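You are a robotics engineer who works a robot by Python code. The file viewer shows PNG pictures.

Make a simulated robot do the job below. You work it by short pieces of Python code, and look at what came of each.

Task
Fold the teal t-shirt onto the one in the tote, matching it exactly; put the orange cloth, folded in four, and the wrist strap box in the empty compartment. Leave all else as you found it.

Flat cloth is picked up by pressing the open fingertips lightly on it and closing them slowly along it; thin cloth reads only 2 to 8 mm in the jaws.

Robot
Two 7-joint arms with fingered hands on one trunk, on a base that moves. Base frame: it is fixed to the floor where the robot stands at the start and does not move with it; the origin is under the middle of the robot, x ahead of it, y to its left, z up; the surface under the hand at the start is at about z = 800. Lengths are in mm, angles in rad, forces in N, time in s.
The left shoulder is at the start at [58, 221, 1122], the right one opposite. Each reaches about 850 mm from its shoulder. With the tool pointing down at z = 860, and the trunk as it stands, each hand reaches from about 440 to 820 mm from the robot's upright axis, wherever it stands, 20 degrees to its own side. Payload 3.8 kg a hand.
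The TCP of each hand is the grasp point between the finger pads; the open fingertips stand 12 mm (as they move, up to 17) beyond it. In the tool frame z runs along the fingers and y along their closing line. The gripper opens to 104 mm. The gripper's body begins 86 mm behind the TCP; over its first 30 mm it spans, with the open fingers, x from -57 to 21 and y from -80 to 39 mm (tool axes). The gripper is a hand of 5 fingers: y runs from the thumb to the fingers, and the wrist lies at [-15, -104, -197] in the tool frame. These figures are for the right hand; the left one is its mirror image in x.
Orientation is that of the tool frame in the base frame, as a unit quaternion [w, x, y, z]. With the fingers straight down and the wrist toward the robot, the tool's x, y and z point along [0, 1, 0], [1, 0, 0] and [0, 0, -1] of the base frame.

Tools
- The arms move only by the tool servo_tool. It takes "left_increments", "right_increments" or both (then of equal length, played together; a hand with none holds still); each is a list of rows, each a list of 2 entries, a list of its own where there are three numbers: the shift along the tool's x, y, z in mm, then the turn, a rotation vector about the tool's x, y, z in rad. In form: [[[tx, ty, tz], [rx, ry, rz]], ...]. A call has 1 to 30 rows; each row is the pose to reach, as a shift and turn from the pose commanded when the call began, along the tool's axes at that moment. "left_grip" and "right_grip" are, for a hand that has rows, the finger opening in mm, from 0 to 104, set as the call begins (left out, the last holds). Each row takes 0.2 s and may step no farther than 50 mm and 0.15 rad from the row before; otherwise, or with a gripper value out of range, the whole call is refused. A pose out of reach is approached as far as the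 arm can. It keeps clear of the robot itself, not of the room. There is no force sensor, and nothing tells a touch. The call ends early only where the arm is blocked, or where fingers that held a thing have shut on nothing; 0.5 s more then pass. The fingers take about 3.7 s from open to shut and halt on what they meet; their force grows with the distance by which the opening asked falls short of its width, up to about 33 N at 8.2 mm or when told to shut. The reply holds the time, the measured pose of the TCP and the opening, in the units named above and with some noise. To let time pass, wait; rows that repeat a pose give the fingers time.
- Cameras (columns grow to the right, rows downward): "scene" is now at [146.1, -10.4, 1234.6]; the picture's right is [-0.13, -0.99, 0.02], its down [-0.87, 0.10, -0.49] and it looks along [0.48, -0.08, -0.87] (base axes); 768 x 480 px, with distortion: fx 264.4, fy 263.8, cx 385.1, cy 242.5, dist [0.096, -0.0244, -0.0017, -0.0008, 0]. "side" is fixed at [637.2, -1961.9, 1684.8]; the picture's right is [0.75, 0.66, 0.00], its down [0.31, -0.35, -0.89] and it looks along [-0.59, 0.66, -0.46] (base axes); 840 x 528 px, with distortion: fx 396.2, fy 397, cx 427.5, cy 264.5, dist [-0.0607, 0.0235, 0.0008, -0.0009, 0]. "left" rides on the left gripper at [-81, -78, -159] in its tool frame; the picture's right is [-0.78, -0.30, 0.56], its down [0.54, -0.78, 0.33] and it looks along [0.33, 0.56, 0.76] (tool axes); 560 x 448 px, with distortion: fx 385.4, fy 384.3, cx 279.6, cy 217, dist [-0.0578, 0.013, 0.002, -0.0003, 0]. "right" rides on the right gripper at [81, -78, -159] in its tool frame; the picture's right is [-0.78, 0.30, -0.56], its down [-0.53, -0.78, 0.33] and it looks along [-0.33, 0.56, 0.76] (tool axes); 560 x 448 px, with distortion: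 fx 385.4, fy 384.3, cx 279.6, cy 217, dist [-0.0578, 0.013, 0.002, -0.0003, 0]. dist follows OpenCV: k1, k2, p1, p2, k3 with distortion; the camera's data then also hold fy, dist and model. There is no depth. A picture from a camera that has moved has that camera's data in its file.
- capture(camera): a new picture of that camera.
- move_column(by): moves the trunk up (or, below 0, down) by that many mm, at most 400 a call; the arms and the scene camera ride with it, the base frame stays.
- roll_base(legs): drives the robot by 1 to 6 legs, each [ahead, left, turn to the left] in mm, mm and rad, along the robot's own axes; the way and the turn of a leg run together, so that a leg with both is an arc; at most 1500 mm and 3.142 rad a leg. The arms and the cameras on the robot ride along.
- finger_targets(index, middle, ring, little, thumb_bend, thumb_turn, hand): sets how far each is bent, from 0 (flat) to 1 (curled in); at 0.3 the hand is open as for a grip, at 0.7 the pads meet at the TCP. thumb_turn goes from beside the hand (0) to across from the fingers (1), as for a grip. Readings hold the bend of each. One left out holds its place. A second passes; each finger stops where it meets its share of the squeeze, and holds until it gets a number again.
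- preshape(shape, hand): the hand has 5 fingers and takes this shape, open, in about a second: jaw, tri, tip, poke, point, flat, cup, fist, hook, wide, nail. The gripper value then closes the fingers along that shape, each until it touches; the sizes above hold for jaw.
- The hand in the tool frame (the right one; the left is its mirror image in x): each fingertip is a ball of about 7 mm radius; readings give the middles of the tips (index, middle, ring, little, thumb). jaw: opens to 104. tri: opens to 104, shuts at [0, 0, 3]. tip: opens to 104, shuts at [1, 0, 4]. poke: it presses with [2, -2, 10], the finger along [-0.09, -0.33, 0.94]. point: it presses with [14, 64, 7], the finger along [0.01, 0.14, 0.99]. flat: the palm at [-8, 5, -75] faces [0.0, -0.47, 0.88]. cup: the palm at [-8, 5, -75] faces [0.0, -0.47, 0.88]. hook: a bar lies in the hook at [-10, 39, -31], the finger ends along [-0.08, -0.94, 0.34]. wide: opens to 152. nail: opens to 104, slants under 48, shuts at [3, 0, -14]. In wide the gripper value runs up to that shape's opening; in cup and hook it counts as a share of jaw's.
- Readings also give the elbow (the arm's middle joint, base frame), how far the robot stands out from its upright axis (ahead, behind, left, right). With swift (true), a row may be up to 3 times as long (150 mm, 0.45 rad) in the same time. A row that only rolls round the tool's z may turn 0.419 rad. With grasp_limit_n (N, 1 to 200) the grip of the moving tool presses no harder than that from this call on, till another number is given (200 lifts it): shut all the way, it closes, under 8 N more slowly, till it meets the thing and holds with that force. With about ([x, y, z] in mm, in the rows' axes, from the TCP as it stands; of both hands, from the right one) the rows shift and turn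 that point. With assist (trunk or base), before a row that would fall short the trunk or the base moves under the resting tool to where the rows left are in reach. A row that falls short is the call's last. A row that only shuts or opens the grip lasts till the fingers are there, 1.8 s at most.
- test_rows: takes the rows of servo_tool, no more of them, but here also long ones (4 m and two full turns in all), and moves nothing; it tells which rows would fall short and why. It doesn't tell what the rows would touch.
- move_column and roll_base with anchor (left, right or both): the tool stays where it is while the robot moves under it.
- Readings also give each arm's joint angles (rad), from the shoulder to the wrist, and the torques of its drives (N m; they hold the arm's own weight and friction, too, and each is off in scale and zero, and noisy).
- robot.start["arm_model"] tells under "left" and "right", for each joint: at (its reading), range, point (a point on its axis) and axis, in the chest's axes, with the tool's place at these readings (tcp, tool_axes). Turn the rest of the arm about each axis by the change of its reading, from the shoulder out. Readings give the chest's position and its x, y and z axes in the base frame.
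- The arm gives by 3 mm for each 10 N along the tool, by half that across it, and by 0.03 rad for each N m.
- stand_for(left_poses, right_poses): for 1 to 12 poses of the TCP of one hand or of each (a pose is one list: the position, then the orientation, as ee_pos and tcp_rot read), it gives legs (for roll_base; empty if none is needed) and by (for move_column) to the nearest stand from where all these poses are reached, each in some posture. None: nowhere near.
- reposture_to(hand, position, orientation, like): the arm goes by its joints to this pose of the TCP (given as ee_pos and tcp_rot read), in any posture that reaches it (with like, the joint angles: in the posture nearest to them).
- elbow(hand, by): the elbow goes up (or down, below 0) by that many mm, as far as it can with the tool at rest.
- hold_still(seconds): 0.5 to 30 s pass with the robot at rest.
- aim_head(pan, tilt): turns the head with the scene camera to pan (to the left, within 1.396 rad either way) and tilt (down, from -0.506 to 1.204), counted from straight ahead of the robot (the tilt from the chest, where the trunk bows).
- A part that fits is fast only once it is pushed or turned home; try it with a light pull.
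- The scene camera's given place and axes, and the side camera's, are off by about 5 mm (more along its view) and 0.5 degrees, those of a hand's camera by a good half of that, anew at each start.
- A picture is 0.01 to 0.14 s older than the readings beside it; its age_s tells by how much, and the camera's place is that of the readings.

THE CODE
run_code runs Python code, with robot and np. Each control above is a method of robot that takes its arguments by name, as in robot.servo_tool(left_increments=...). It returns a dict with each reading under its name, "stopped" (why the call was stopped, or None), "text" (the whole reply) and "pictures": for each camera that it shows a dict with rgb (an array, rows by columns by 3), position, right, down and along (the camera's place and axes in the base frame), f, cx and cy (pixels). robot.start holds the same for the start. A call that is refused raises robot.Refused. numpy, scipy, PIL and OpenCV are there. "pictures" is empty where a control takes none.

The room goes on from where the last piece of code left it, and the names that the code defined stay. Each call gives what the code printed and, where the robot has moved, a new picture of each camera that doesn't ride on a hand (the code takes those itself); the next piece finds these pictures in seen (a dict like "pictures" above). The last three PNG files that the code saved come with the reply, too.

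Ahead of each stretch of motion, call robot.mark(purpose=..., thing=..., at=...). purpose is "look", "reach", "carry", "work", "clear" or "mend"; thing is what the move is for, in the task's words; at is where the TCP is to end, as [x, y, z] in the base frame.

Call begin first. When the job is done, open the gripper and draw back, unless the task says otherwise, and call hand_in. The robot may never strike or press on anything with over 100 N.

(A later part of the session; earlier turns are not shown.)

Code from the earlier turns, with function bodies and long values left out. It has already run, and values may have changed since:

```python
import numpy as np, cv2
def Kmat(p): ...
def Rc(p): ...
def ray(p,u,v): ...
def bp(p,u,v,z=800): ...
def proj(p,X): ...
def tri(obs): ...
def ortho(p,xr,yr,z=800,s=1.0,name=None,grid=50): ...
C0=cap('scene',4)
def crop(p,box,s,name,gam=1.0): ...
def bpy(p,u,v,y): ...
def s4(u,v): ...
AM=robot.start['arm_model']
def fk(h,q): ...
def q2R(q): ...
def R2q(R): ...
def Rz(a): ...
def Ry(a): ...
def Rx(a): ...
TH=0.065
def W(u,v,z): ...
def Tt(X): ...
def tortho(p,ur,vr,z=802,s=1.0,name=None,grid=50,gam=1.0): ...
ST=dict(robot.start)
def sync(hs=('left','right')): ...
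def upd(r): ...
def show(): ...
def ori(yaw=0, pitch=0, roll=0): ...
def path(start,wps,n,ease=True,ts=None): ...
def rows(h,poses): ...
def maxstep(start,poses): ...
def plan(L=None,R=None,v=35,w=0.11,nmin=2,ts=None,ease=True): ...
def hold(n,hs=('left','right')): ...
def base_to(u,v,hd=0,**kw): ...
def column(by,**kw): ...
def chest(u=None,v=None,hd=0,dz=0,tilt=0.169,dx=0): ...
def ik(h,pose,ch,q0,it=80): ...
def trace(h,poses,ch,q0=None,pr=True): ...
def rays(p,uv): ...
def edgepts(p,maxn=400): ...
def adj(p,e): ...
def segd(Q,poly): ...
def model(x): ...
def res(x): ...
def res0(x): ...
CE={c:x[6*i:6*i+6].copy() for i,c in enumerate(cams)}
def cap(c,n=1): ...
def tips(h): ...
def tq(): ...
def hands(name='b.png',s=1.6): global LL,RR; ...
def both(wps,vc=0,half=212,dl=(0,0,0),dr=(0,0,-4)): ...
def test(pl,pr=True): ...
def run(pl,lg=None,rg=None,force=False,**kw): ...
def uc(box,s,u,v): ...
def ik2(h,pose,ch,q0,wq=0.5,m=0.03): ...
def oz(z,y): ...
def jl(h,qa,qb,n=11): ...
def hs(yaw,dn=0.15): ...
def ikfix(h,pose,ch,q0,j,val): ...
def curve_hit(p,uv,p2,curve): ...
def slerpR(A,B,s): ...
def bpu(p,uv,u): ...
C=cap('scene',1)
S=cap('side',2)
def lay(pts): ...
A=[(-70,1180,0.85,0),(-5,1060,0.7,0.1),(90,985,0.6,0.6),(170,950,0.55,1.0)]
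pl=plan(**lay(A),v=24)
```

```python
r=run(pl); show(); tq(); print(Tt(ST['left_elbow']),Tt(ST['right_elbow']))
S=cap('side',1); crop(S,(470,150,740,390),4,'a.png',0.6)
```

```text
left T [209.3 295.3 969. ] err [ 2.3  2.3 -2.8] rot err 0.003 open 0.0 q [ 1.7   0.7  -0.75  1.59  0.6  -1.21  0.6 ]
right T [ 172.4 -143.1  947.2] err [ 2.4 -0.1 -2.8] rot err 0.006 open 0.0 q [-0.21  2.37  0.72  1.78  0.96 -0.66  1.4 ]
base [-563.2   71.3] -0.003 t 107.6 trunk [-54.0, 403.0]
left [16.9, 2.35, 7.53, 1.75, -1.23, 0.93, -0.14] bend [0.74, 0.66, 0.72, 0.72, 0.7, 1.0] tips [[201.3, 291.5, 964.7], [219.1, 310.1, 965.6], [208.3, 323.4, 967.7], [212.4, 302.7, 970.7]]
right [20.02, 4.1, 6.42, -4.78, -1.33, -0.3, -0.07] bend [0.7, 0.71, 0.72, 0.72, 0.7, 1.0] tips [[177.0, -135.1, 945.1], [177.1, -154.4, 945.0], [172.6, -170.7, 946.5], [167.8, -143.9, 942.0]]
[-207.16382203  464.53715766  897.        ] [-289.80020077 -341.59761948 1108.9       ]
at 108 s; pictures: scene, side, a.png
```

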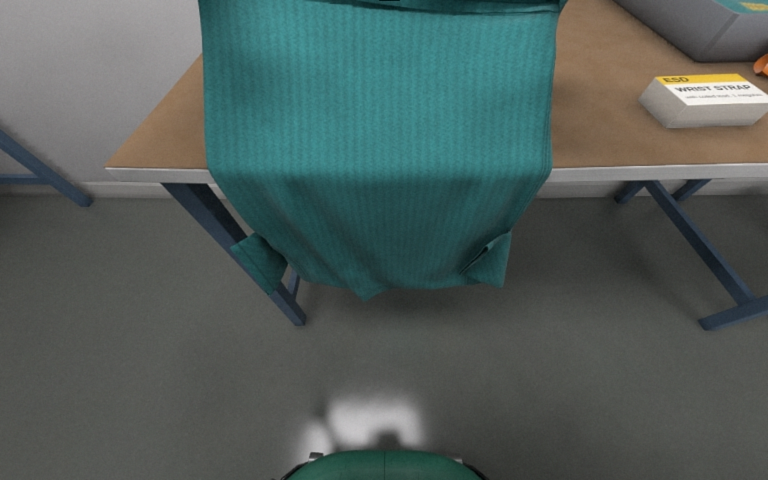

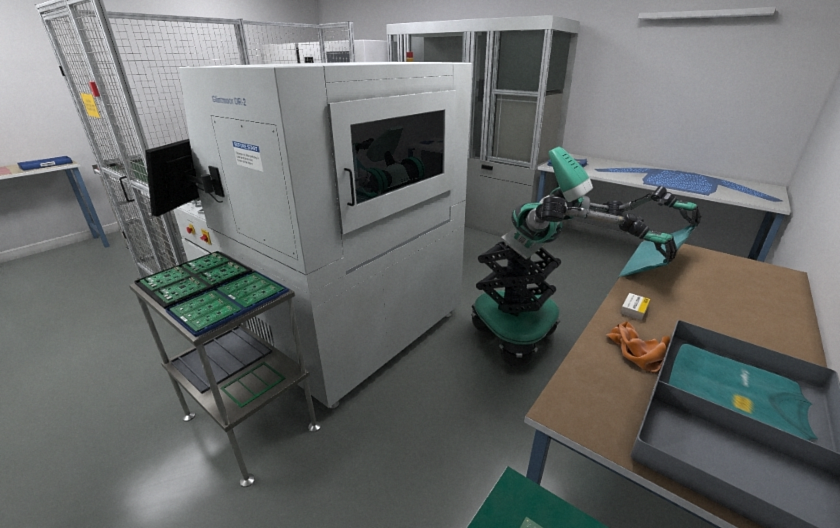

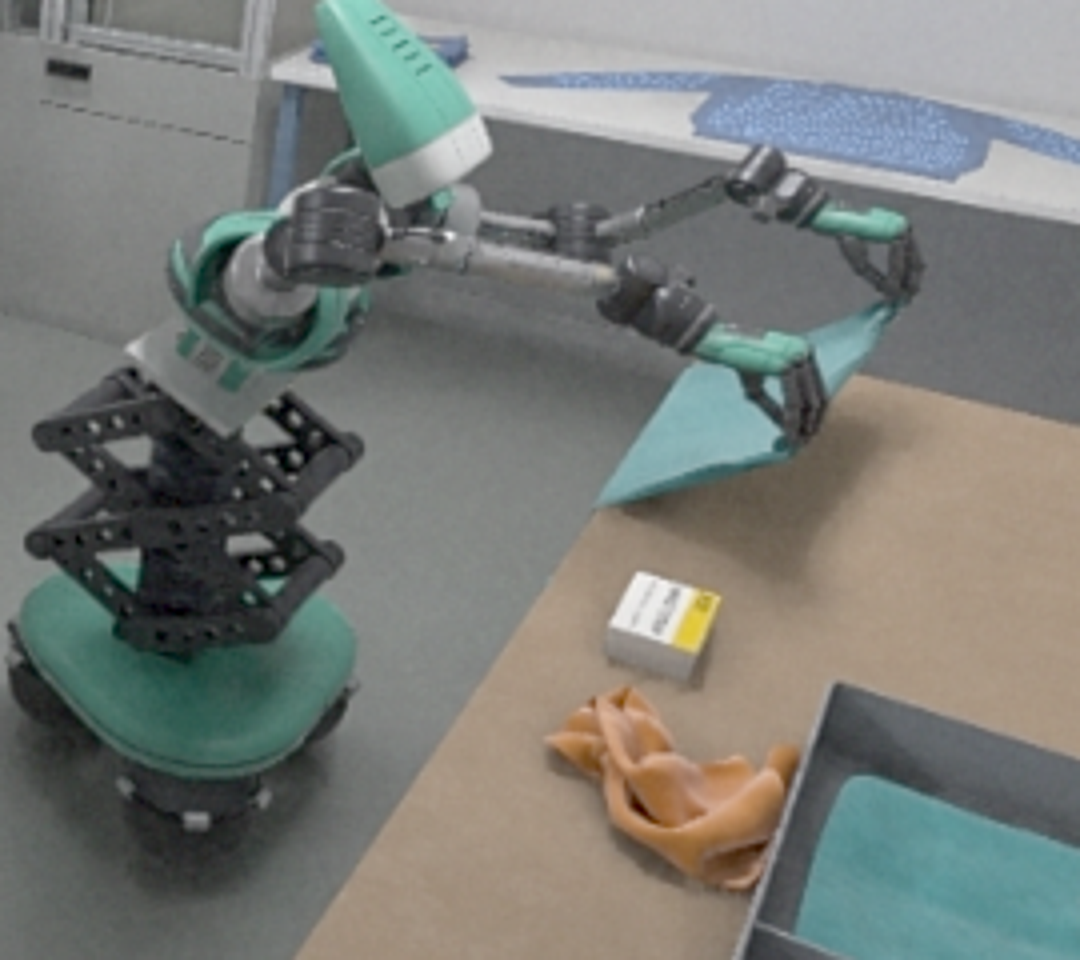

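```python
r=base_to(-222,71,0.0); show(); tq(); print(Tt(ST['left_elbow']),Tt(ST['right_elbow']))
S=cap('side',1); crop(S,(540,150,810,390),4,'a.png',0.6)
C=cap('scene',1); tortho(C,(-100,750),(-400,520),805,1.2,'b.png')
```

```text
left T [545.6 299.3 969.5] err [0. 0. 0.] rot err 0.0 open 0.0 q [ 1.71  0.7  -0.75  1.59  0.6  -1.21  0.6 ]
right T [ 510.6 -139.1  947.8] err [0. 0. 0.] rot err 0.0 open 0.0 q [-0.21  2.37  0.72  1.78  0.95 -0.66  1.4 ]
base [-226.3   70.1] 0.005 t 112.4 trunk [-54.0, 402.0]
left [16.06, 2.91, 7.45, 2.06, -1.08, 0.87, -0.14] bend [0.74, 0.66, 0.72, 0.72, 0.7, 1.0] tips [[537.6, 295.4, 965.2], [555.3, 314.1, 966.1], [544.5, 327.4, 968.2], [548.6, 306.7, 971.2]]
right [18.99, 4.74, 6.24, -4.73, -1.23, -0.24, -0.07] bend [0.7, 0.71, 0.72, 0.72, 0.7, 1.0] tips [[515.2, -131.0, 945.7], [515.4, -150.3, 945.6], [510.9, -166.7, 947.1], [506.1, -139.9, 942.6]]
[128.48156826 466.64000752 896.8       ] [  49.12522988 -339.90869625 1109.        ]
at 113 s; pictures: scene, side, a.png, b.png
```

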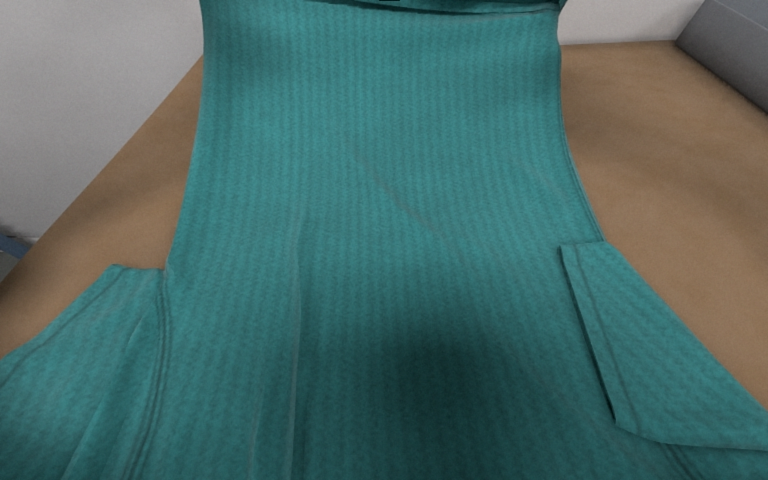

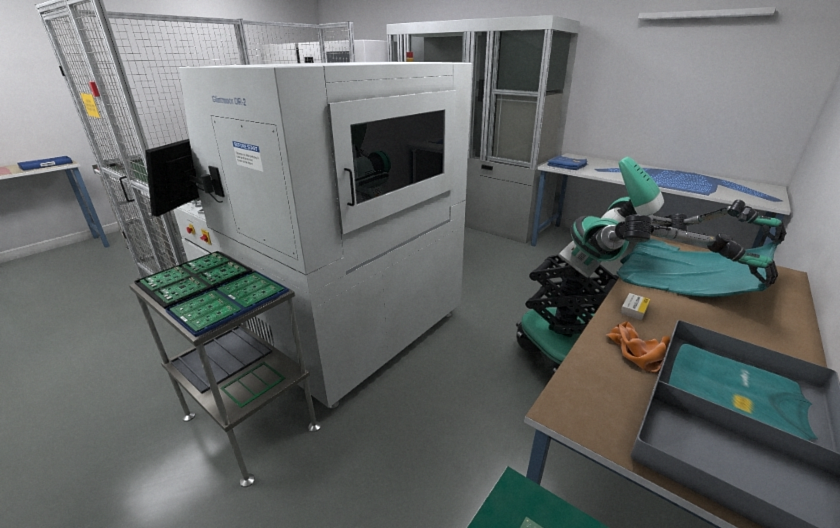

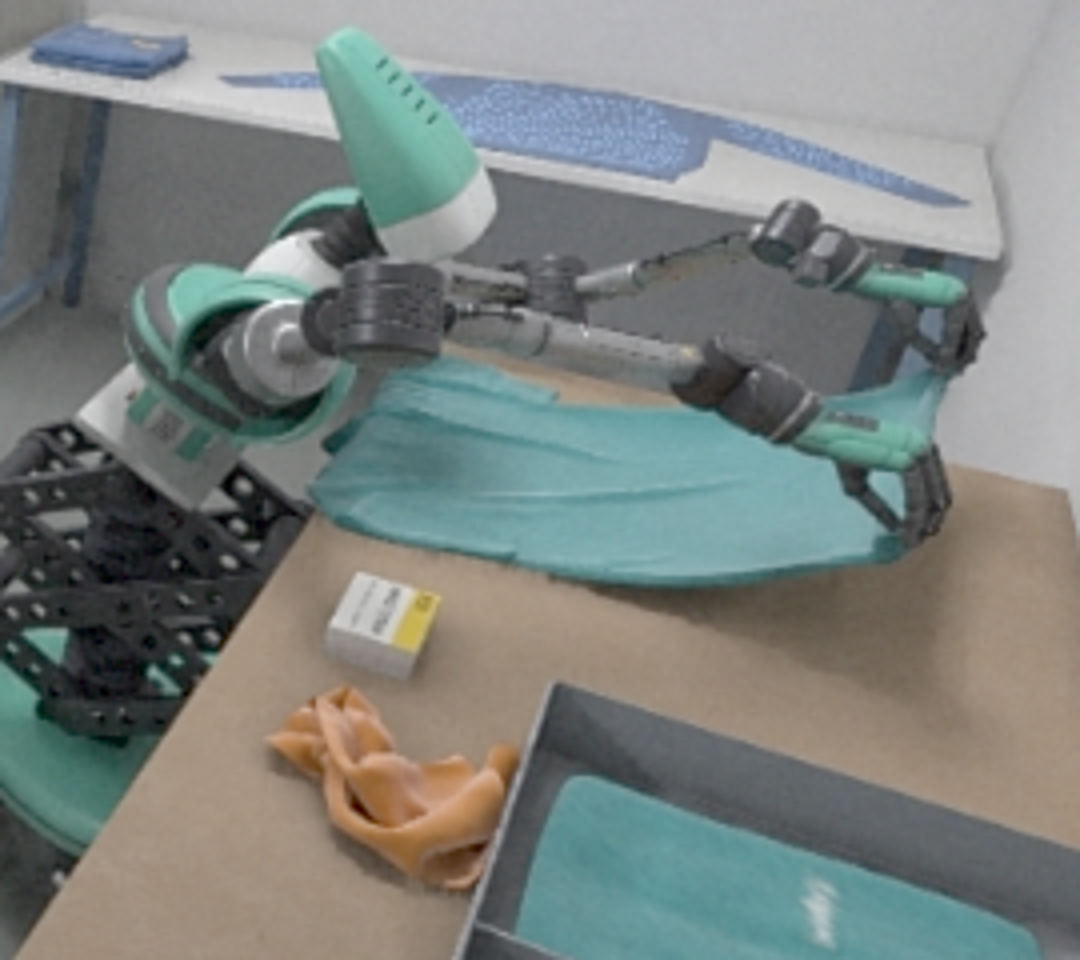

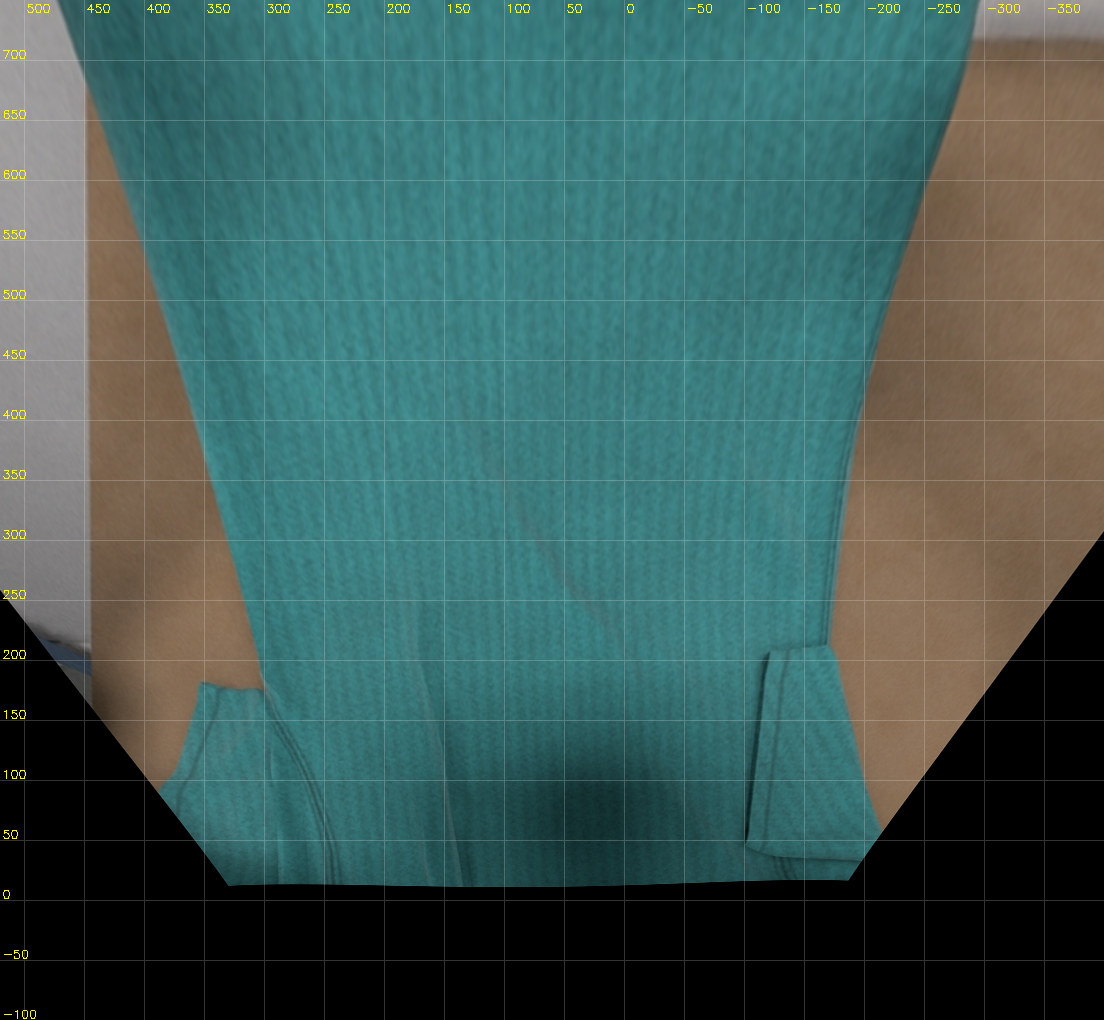

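```python
pl=plan(L=[(W(628,296,890),ori(0,0.45)),(W(672,296,832),ori(0,0.4))],R=[(W(562,-140,880),ori(0,0.4)),(W(596,-140,828),ori(0,0.3))],v=16)
r=run(pl); show(); print(Tt(ST['left_elbow']),Tt(ST['right_elbow']))
hands('b.png',1.5)
C=cap('scene',1); tortho(C,(-100,750),(-400,520),805,1.2,'a.png')
```

```text
left T [672.3 296.  831.3] err [ 0.3 -0.  -0.7] rot err 0.002 open 0.0 q [ 1.8   0.31 -0.84  0.7   0.65 -0.81  0.3 ]
right T [ 596.8 -139.6  828.1] err [0.8 0.4 0.1] rot err 0.008 open 0.0 q [-0.76  2.54  1.04  1.24  1.26 -0.66  0.93]
base [-226.4   70.2] 0.005 t 116.6 trunk [-54.0, 402.0]
[179.93982711 361.17485879 906.9       ] [ 141.2800694  -292.79505117 1026.1       ]
at 117 s; pictures: scene, side, b.png, a.png
```

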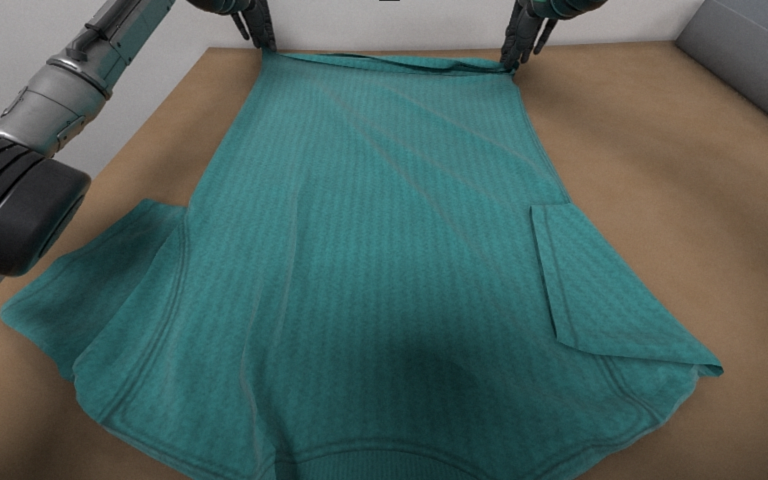

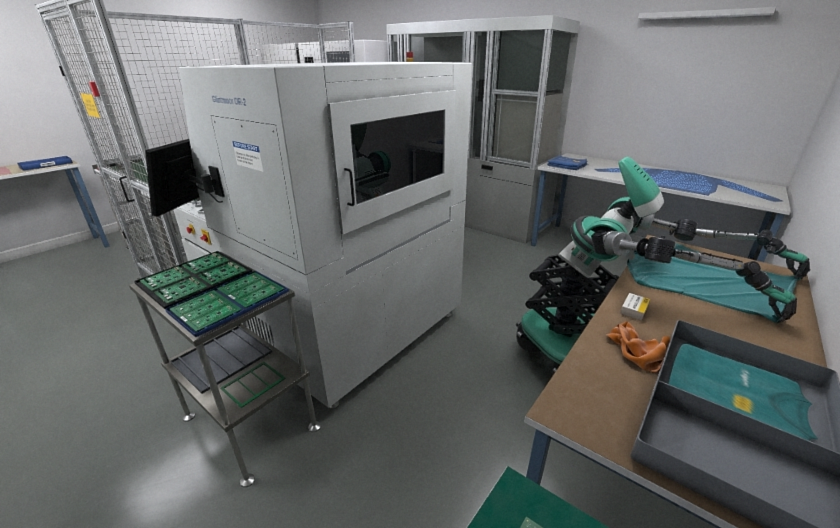

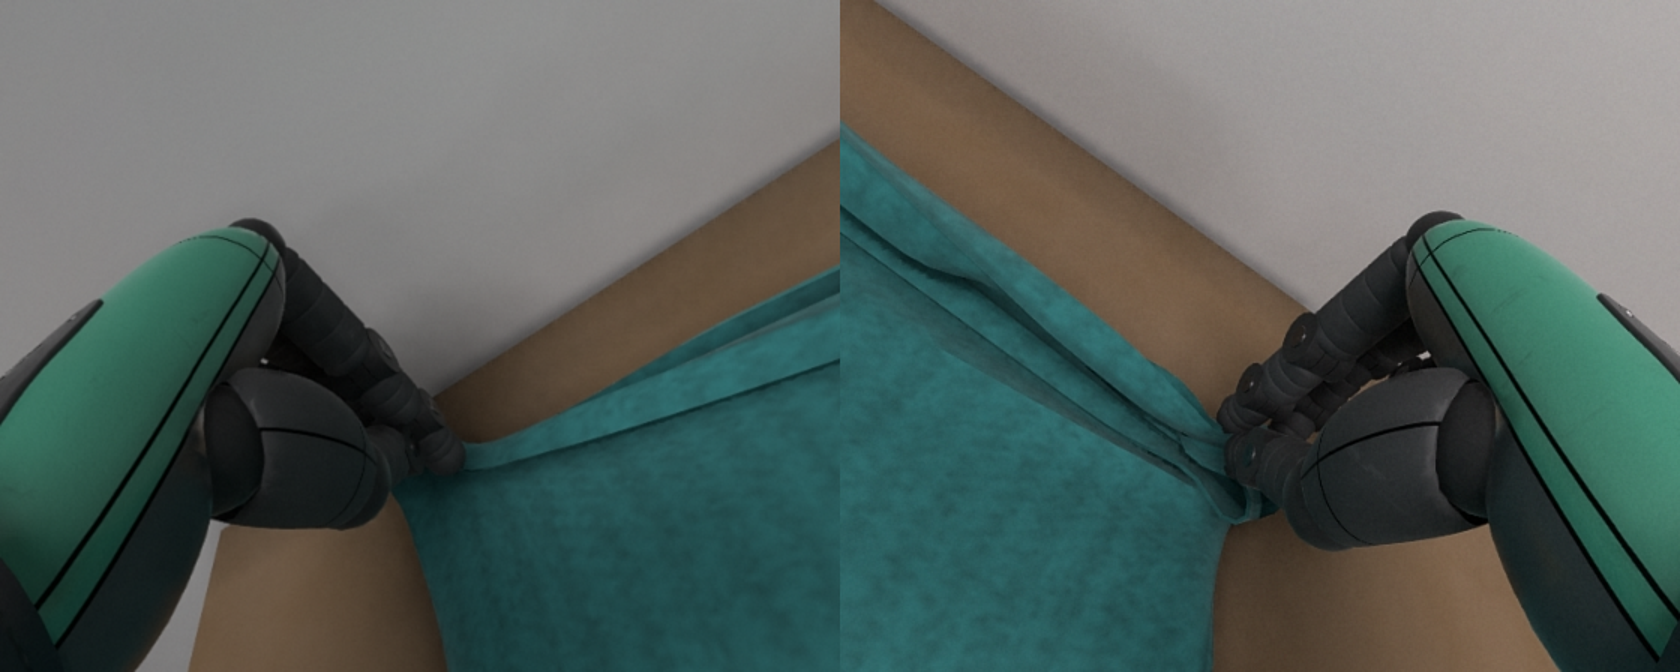

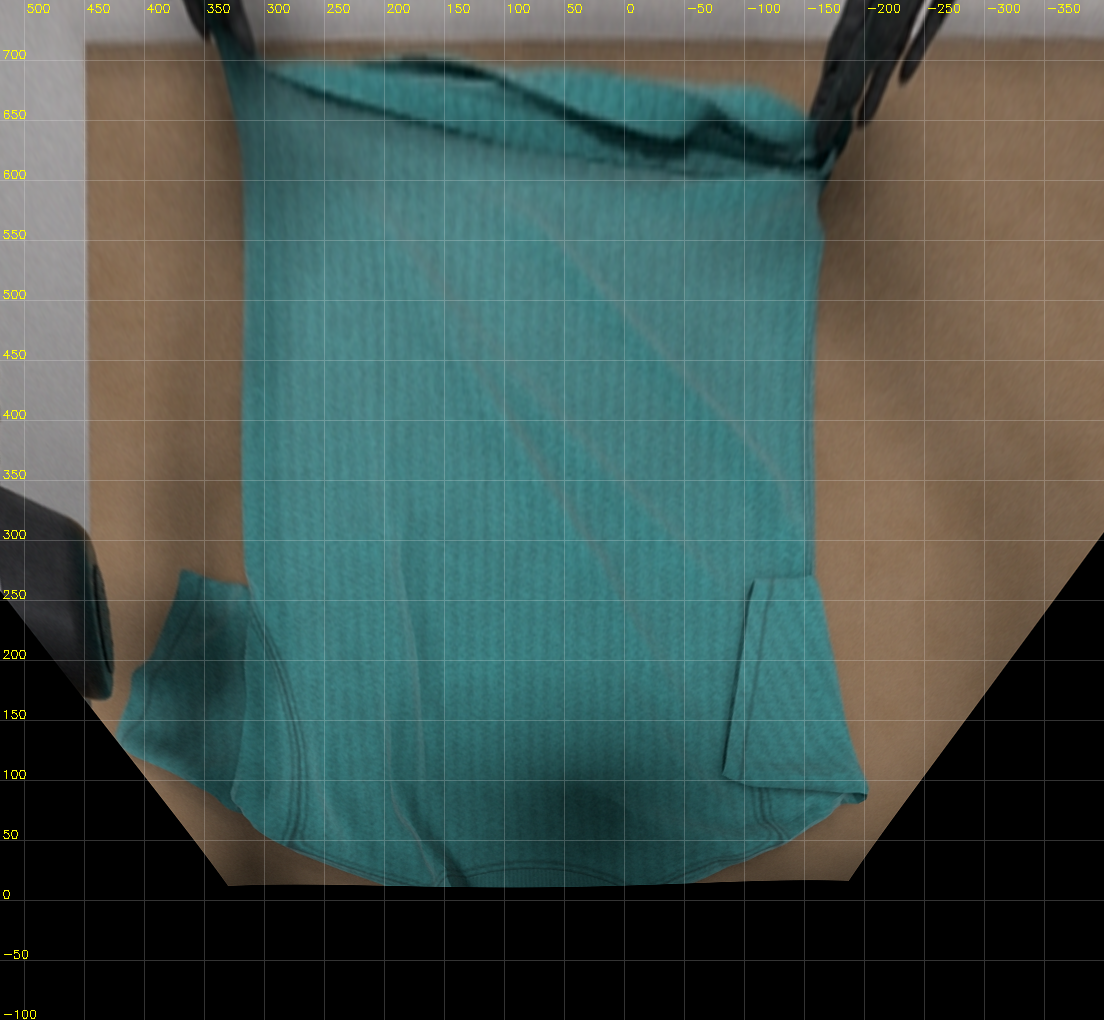

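```python
robot.mark(purpose='clear',thing='teal t-shirt',at=W(590,-140,910).tolist())
pl=plan(L=[(W(672,296,836),ori(0,0.4))],R=[(W(596,-140,832),ori(0,0.3))],nmin=6,v=5)
r=run(pl,lg=34,rg=40,grasp_limit_n=14)
pl=plan(L=[(W(668,300,870),ori(0,0.4)),(W(620,310,930),ori(0,0.3))],R=[(W(598,-145,870),ori(0,0.3)),(W(570,-160,930),ori(0,0.2))],v=22)
r=run(pl); show()
hands('b.png',1.5)
C=cap('scene',2); tortho(C,(-100,750),(-400,520),805,1.4,'a.png')
```

```text
left T [620.8 310.  929.4] err [ 0.8  0.  -0.6] rot err 0.002 open 35.5 q [ 1.91  0.4  -0.78  0.9   0.72 -1.17  0.28]
right T [ 570.7 -160.   929.4] err [ 0.7 -0.  -0.6] rot err 0.004 open 40.7 q [-0.61  2.52  1.14  1.15  1.57 -0.91  0.6 ]
base [-226.4   70.2] 0.005 t 121.3 trunk [-54.0, 402.0]
at 121 s; pictures: scene, side, b.png, a.png
```

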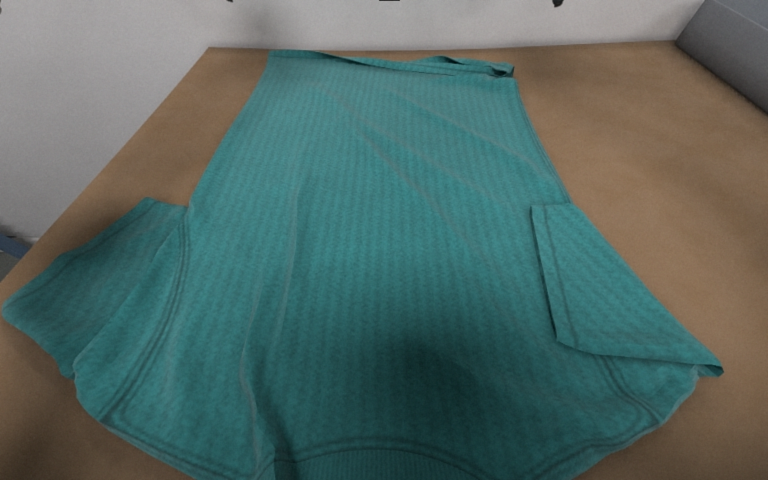

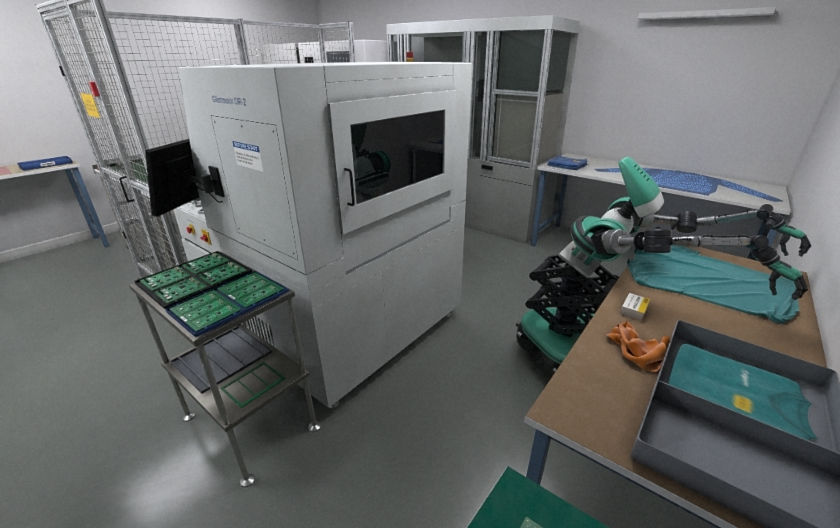

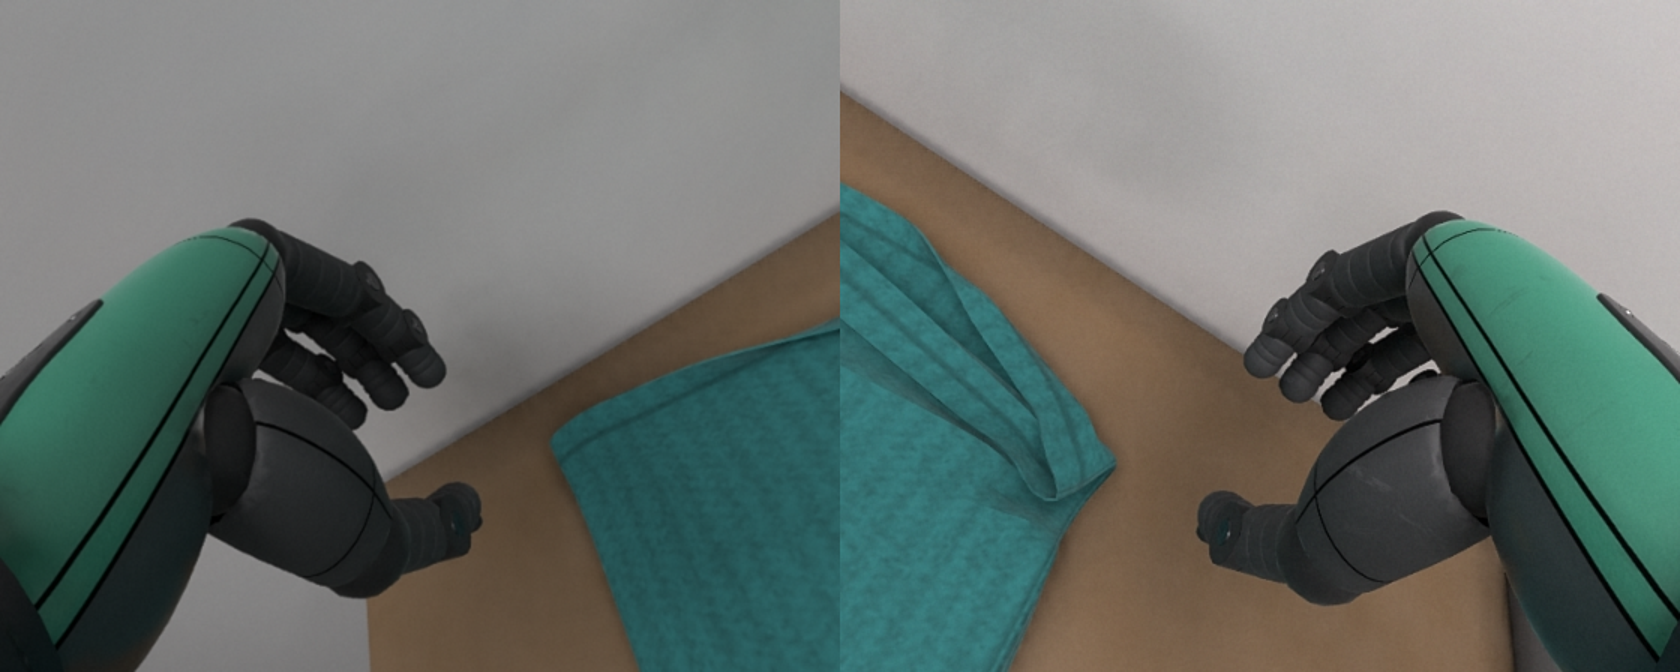

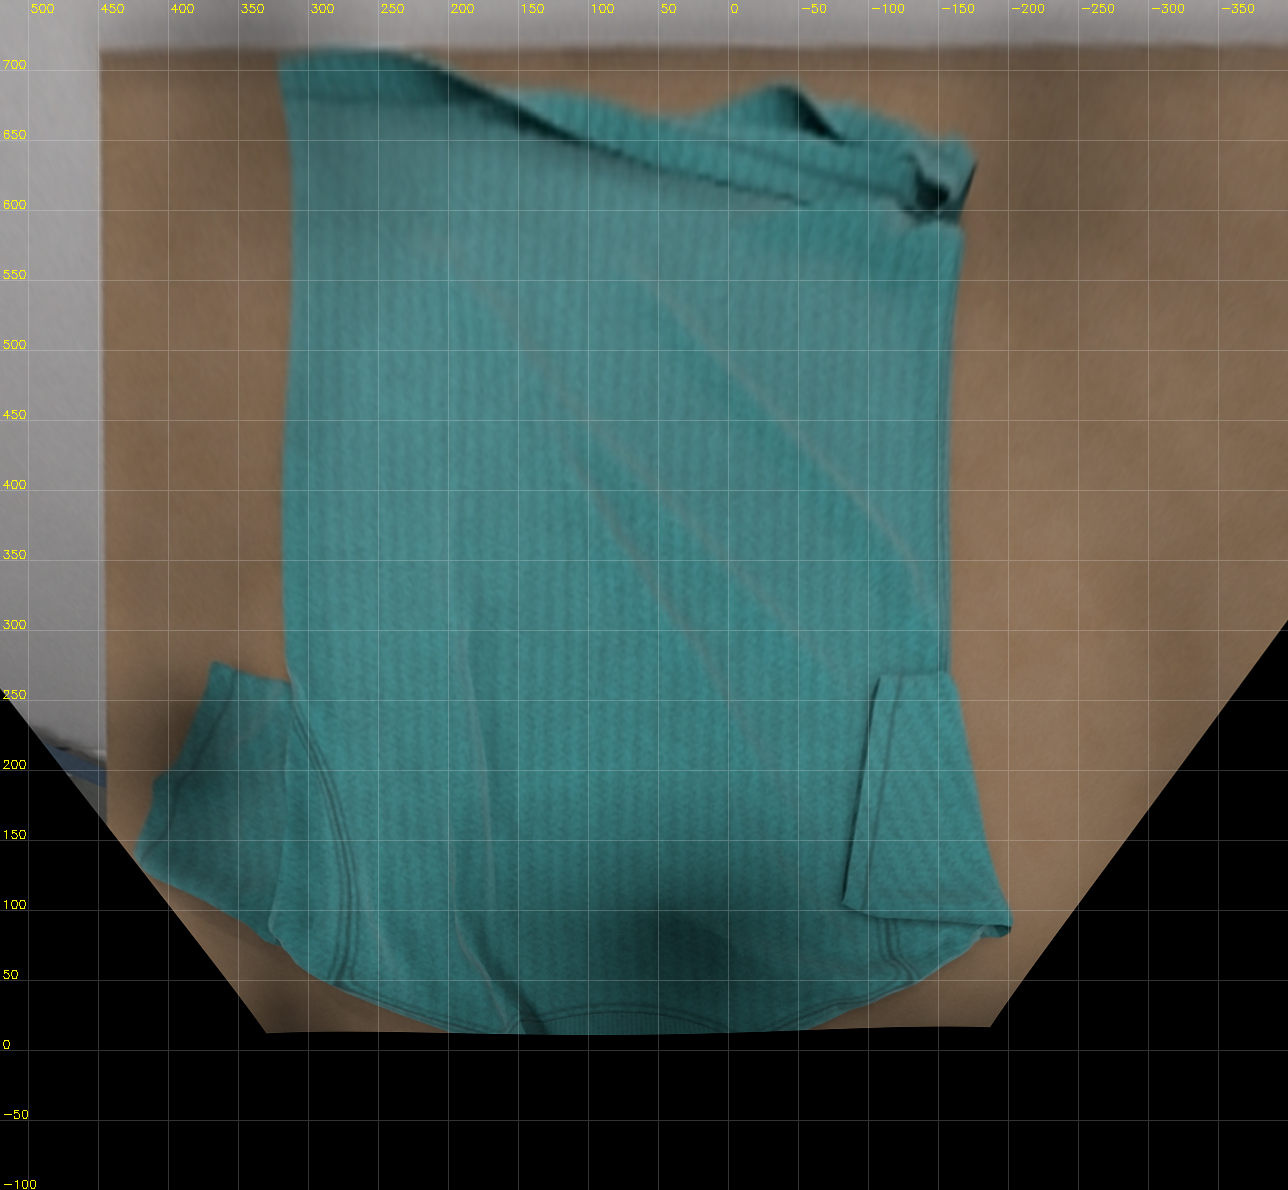

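```python
C5=cap('scene',4); R5=cap('right',3)
crop(C5,(400,40,540,100),10,'a.png',0.6); crop(R5,(0,110,240,400),4.5,'b.png',0.6)
print(Tt(C5['position']),Tt(R5['position']))
def chest(u=None,v=None,hd=0,dz=0):
    if u is None: return np.array(ST['chest position']),np.array(ST['chest axes']).T
    s=-dz/150.; Rb=Rz(TH+hd); return W(u,v,0)+Rb@np.array([19.3+67.3*s,0,1129-171.6*s]),Rb@Ry(0.169+0.25*s)
QN={'left':np.array([1.3,0.9,-0.9,1.6,0.6,-1.0,0.8]),'right':np.array([1.3,0.9,-0.9,1.6,0.6,-1.0,0.8])}
def capsules(h,q,ch):
    p,R,pts,_=fk(h,q); s=1 if h=='right' else -1
    cam=p+R@np.array([81*s,-78,-159]); kn=p+R@np.array([-15*s,-10,-100])
    segs=[(pts[2],pts[3],45),(pts[3],pts[5],42),(pts[5],pts[6],48),(pts[6],kn,45),(kn,p,25),(pts[6],cam,25)]
    return [(ch[1]@a+ch[0],ch[1]@b+ch[0],r) for a,b,r in segs]
def sd(A,B):
    t=np.linspace(0,1,7)[:,None]; a=A[0]+t*(A[1]-A[0]); b=B[0]+t*(B[1]-B[0]); return np.linalg.norm(a[:,None]-b,axis=-1).min()-A[2]-B[2]
def body(ch):
    f=lambda x:ch[1]@np.array(x,float)+ch[0]
    return [(f([10,60,-40]),f([10,-60,-40]),125),(f([70,0,170]),f([60,0,260]),105)]
def evalstand(st,keys,pr=False):
    ch=chest(*st); qs={h:QN[h] for h in keys[0]}; worst=1e9
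    for k in keys:
        cs={}; info=[]
        for h in k:
            q,e,pts=ik2(h,k[h],ch,0.5*(qs[h]+QN[h]),wq=2); qs[h]=q; cs[h]=capsules(h,q,ch); rg=np.array(AM[h]['range'])
            jm=min((q-rg[:,0]).min(),(rg[:,1]-q).min(),q[3]-0.35)
            db=min(sd(c,b) for c in cs[h][1:] for b in body(ch)); dt=pts[3][2]-50-805
            m=min(jm*200,db,dt) if e<3 else -e; worst=min(worst,m); info.append((h,q.round(2).tolist(),round(e),round(db),round(dt)))
        da=min(sd(a,b) for a in cs['left'] for b in cs['right']) if len(cs)>1 else 999; worst=min(worst,da)
        if pr: print(info,round(da))
    return worst
hp=np.pi/2
keys=[{'left':(W(120,-105,822),ori(-hp)),'right':(W(610,-150,820),ori(hp,0.3))},
      {'left':(W(135,20,960),ori(-hp)),'right':(W(660,-70,900),ori(hp,0.45))},
      {'left':(W(150,175,830),ori(-hp)),'right':(W(660,35,828),ori(hp,0.45))}]
res_=[]
for dz in(0,-60,-120):
  for hd in(0.2,0.45,0.7):
    for v in(-150,-50,50,150):
        res_.append((round(evalstand((-225,v,hd,dz),keys)),v,hd,dz))
res_.sort(reverse=True); print(res_[:10]); evalstand((-225,)+res_[0][1:],keys,True)
```

```text
[  35.63554278   68.0968819  1055.2256064 ] [ 463.92321562  -79.40110744 1068.10098388]
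[(27, -50, 0.7, -60), (3, -150, 0.7, -120), (-4, -50, 0.7, -120), (-11, -150, 0.7, -60), (-15, 50, 0.45, -60), (-22, 50, 0.7, 0), (-24, 50, 0.45, -120), (-25, -50, 0.45, -60), (-27, -50, 0.7, 0), (-27, -50, 0.45, -120)]
[('left', [1.28, -0.27, -1.31, 1.61, 1.35, -1.4, -0.54], 0, 48, 56), ('right', [1.08, 1.09, -0.28, 0.82, 1.53, -1.38, -1.52], 0, 282, 118)] 71
[('left', [1.5, -0.13, -0.96, 1.64, 1.62, -1.69, -0.58], 0, 55, 115), ('right', [1.5, 0.91, -0.45, 0.65, 1.32, -1.33, -1.52], 0, 279, 158)] 138
[('left', [1.29, 0.21, -0.96, 1.57, 1.58, -1.69, -1.04], 0, 203, 56), ('right', [1.48, 0.7, -0.52, 0.53, 1.27, -1.13, -1.49], 0, 264, 138)] 264
at 121 s; pictures: a.png, b.png
```

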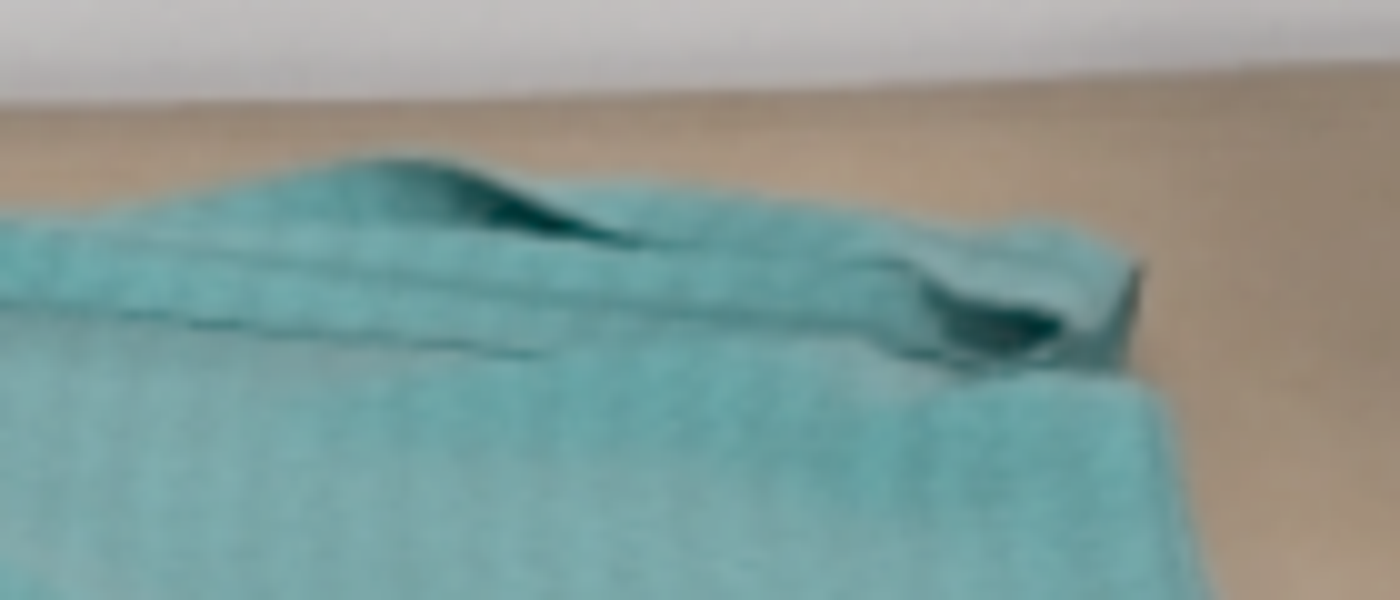

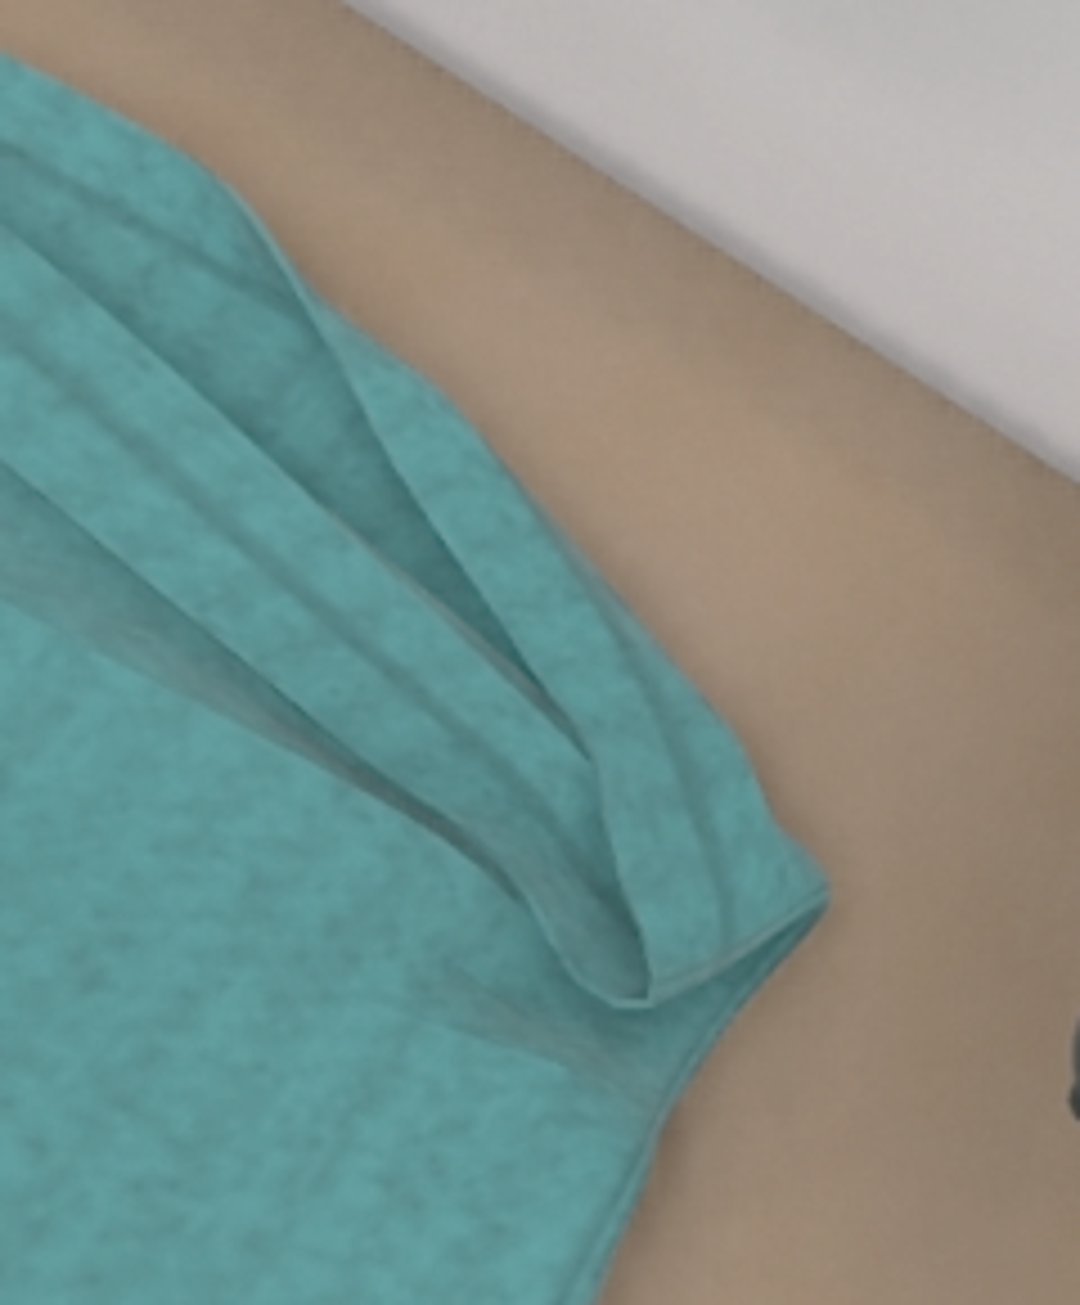

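```python
for nm,a,b in[('corner',(645,1000),(1062,322)),('fold end',(828,890),(1143,262)),('hem bump',(300,290),(470,172))]:
    X,rs=tri([(R5,*uc((0,110),4.5,*a)),(C5,*uc((400,40),10,*b))]); print(nm,Tt(X).round(),np.round(rs,1))
print('hem corner plane',[Tt(bp(R5,*uc((0,110),4.5,645,1000),z)).round() for z in(810,820,830)])
# base outline from the first scene picture
for z in(200,260): print(z,[bp(adj(C0,CE['scene']),u,v,z).round()[:2].tolist() for u,v in[(385,362),(340,370),(305,390),(430,366),(455,385),(462,405)]])
res_=[]
for dz in(-30,-70):
  for hd in(0.6,0.75,0.9):
    for v in(-120,-70,-20):
      for u in(-215,):
        res_.append((round(evalstand((u,v,hd,dz),keys)),u,v,hd,dz))
res_.sort(reverse=True); print(res_[:8])
keys2=[{'left':(W(150,395,818),ori(-hp)),'right':(W(640,295,818),ori(hp,0.4))},
      {'left':(W(150,190,1020),ori(-hp)),'right':(W(650,205,900),ori(hp,0.45))},
      {'left':(W(150,-15,835),ori(-hp)),'right':(W(650,120,828),ori(hp,0.45))}]
res_=[]
for dz in(-30,-70):
  for hd in(0.45,0.6,0.75,0.9):
    for v in(50,120,190):
        res_.append((round(evalstand((-215,v,hd,dz),keys2)),-215,v,hd,dz))
res_.sort(reverse=True); print(res_[:8])
```

```text
corner [ 566. -136.  825.] [3.2 3.2]
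fold end [ 597. -158.  821.] [4.5 4.5]
hem bump [642. -41. 823.] [4.6 4.6]
hem corner plane [array([ 574., -136.,  810.]), array([ 569., -134.,  820.]), array([ 565., -132.,  830.])]
200 [[240.0, -41.0], [236.0, 117.0], [193.0, 234.0], [209.0, -197.0], [143.0, -269.0], [86.0, -276.0]]
260 [[235.0, -40.0], [231.0, 110.0], [190.0, 220.0], [205.0, -187.0], [143.0, -254.0], [89.0, -261.0]]
[(42, -215, -120, 0.75, -70), (33, -215, -70, 0.75, -30), (28, -215, -70, 0.75, -70), (27, -215, -120, 0.9, -30), (23, -215, -20, 0.6, -70), (19, -215, -120, 0.9, -70), (12, -215, -70, 0.6, -70), (10, -215, -20, 0.75, -30)]
[(-17, -215, 50, 0.75, -30), (-19, -215, 120, 0.6, -30), (-21, -215, 120, 0.6, -70), (-23, -215, 50, 0.75, -70), (-23, -215, 50, 0.6, -70), (-25, -215, 50, 0.9, -30), (-26, -215, 190, 0.45, -30), (-26, -215, 120, 0.45, -70)]
at 121 s; pictures: none, as the robot has not moved
```

```python
for stn in[(-215,50,0.75,-30),(-215,120,0.6,-70)]:
    print(stn); evalstand(stn,keys2,True)
keys3=[{'right':(W(150,395,818),ori(hp)),'left':(W(640,295,818),ori(-hp,0.4))},
      {'right':(W(150,190,1020),ori(hp)),'left':(W(650,205,900),ori(-hp,0.45))},
      {'right':(W(150,-15,835),ori(hp)),'left':(W(650,120,828),ori(-hp,0.45))}]
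res_=[]
for u,v in[(-215,130),(-250,170),(-280,220),(-300,280)]:
  for dz in(-70,-120):
    for hd in(-0.5,-0.65,-0.8):
        res_.append((round(evalstand((u,v,hd,dz),keys3)),u,v,hd,dz))
res_.sort(reverse=True); print(res_[:8]); evalstand(res_[0][1:],keys3,True)
```

```text
(-215, 50, 0.75, -30)
[('left', [1.24, 0.23, -0.89, 1.24, 1.53, -1.79, -1.43], 0, 207, 95), ('right', [1.55, 0.39, -0.54, 0.2, 1.14, -0.88, -1.44], 17, 238, 191)] 291
[('left', [1.5, -0.1, -0.85, 1.49, 1.67, -1.82, -0.75], 0, 101, 167), ('right', [1.5, 0.66, -0.57, 0.57, 1.19, -1.13, -1.33], 0, 261, 187)] 159
[('left', [1.21, -0.37, -1.33, 1.41, 1.35, -1.38, -0.68], 0, 79, 94), ('right', [1.21, 0.85, -0.48, 0.74, 1.36, -1.08, -1.43], 0, 269, 142)] 30
(-215, 120, 0.6, -70)
[('left', [1.24, 0.45, -0.86, 1.69, 1.64, -1.72, -1.07], 0, 228, 41), ('right', [1.7, 0.33, -0.55, 0.22, 1.12, -1.04, -1.45], 4, 235, 164)] 263
[('left', [1.66, -0.08, -0.84, 1.62, 1.72, -1.75, -0.46], 0, 27, 145), ('right', [1.63, 0.62, -0.58, 0.65, 1.2, -1.26, -1.33], 0, 261, 151)] 130
[('left', [1.79, -0.37, -1.55, 1.45, 1.75, -1.0, -0.41], 2, 62, 166), ('right', [1.38, 0.81, -0.5, 0.78, 1.35, -1.21, -1.45], 0, 270, 108)] -21
[(-33, -280, 220, -0.5, -120), (-39, -300, 280, -0.65, -120), (-46, -250, 170, -0.5, -70), (-49, -250, 170, -0.5, -120), (-49, -280, 220, -0.5, -70), (-54, -300, 280, -0.65, -70), (-58, -300, 280, -0.5, -120), (-60, -280, 220, -0.65, -70)]
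[('right', [2.06, -0.37, -1.57, 1.33, 1.94, -0.88, -0.45], 24, 57, 153), ('left', [1.87, 0.61, -0.49, 0.2, 1.19, -1.27, -1.76], 22, 264, 133)] -30
[('right', [2.03, -0.12, -0.92, 1.33, 1.86, -1.66, -0.48], 0, 27, 168), ('left', [2.01, 0.47, -0.56, 0.19, 1.14, -1.22, -1.62], 29, 248, 167)] 83
[('right', [1.5, 0.39, -0.85, 1.64, 1.71, -1.73, -0.88], 0, 177, 22), ('left', [1.89, 0.34, -0.58, 0.19, 1.16, -1.03, -1.57], 33, 238, 133)] 242
at 121 s; pictures: none, as the robot has not moved
```

```python
robot.mark(purpose='reach',thing='teal t-shirt (right hem corner and sleeve)',at=W(575,-145,822).tolist())
pl=plan(L=[(W(330,250,930),ori(-0.8,0.1))],R=[(W(300,-340,930),ori(0.4,0.1))],v=40,w=0.12)
r=run(pl,lg=50,rg=46); show(); print(Tt(ST['left_elbow']),Tt(ST['right_elbow']))
r=column(80); show(); print(Tt(ST['chest position']),ST['chest axes'])
r=base_to(-218,-100,0.75); show(); print(Tt(ST['left_elbow']),Tt(ST['right_elbow']))
```

```text
left T [330.5 250.  930. ] err [ 0.5 -0.   0. ] rot err 0.004 open 48.8 q [ 1.61  0.89 -0.53  1.96  1.46 -1.62  0.06]
right T [ 299.8 -340.1  929.6] err [-0.2 -0.1 -0.4] rot err 0.008 open 45.5 q [-0.19  1.5   1.17  1.87  1.74 -1.38 -0.12]
base [-226.4   70.2] 0.005 t 123.8 trunk [-54.0, 402.0]
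[ 87.43069156 510.29863235 892.9       ] [ -86.08541314 -443.44483495  941.        ]
left T [ 332.3  250.4 1007.7] err [0. 0. 0.] rot err 0.0 open 48.8 q [ 1.39  0.76 -0.49  1.84  1.32 -1.65 -0.04]
right T [ 301.6 -340.2 1007.1] err [0. 0. 0.] rot err 0.0 open 45.5 q [ 0.12  1.61  0.55  1.77  1.78 -1.23 -0.16]
base [-226.3   70.1] 0.005 t 125.4 trunk [-134.0, 322.0]
[-177.47749836   70.7773804  1054.1       ] [[0.961, 0.0674, -0.2683], [-0.0699, 0.9976, 0.0001], [0.2677, 0.0186, 0.9633]]
left T [  64.4  410.7 1010.2] err [0. 0. 0.] rot err 0.0 open 48.8 q [ 1.39  0.76 -0.49  1.84  1.32 -1.65 -0.04]
right T [ 448.1  -38.6 1009.6] err [0. 0. 0.] rot err 0.0 open 45.5 q [ 0.12  1.62  0.56  1.77  1.78 -1.23 -0.16]
base [-215.8 -100.7] 0.761 t 128.1 trunk [-135.0, 322.0]
[-288.68913234  400.59754726  971.        ] [ 219.73033977 -393.10255377 1069.1       ]
at 128 s; pictures: scene, side
```

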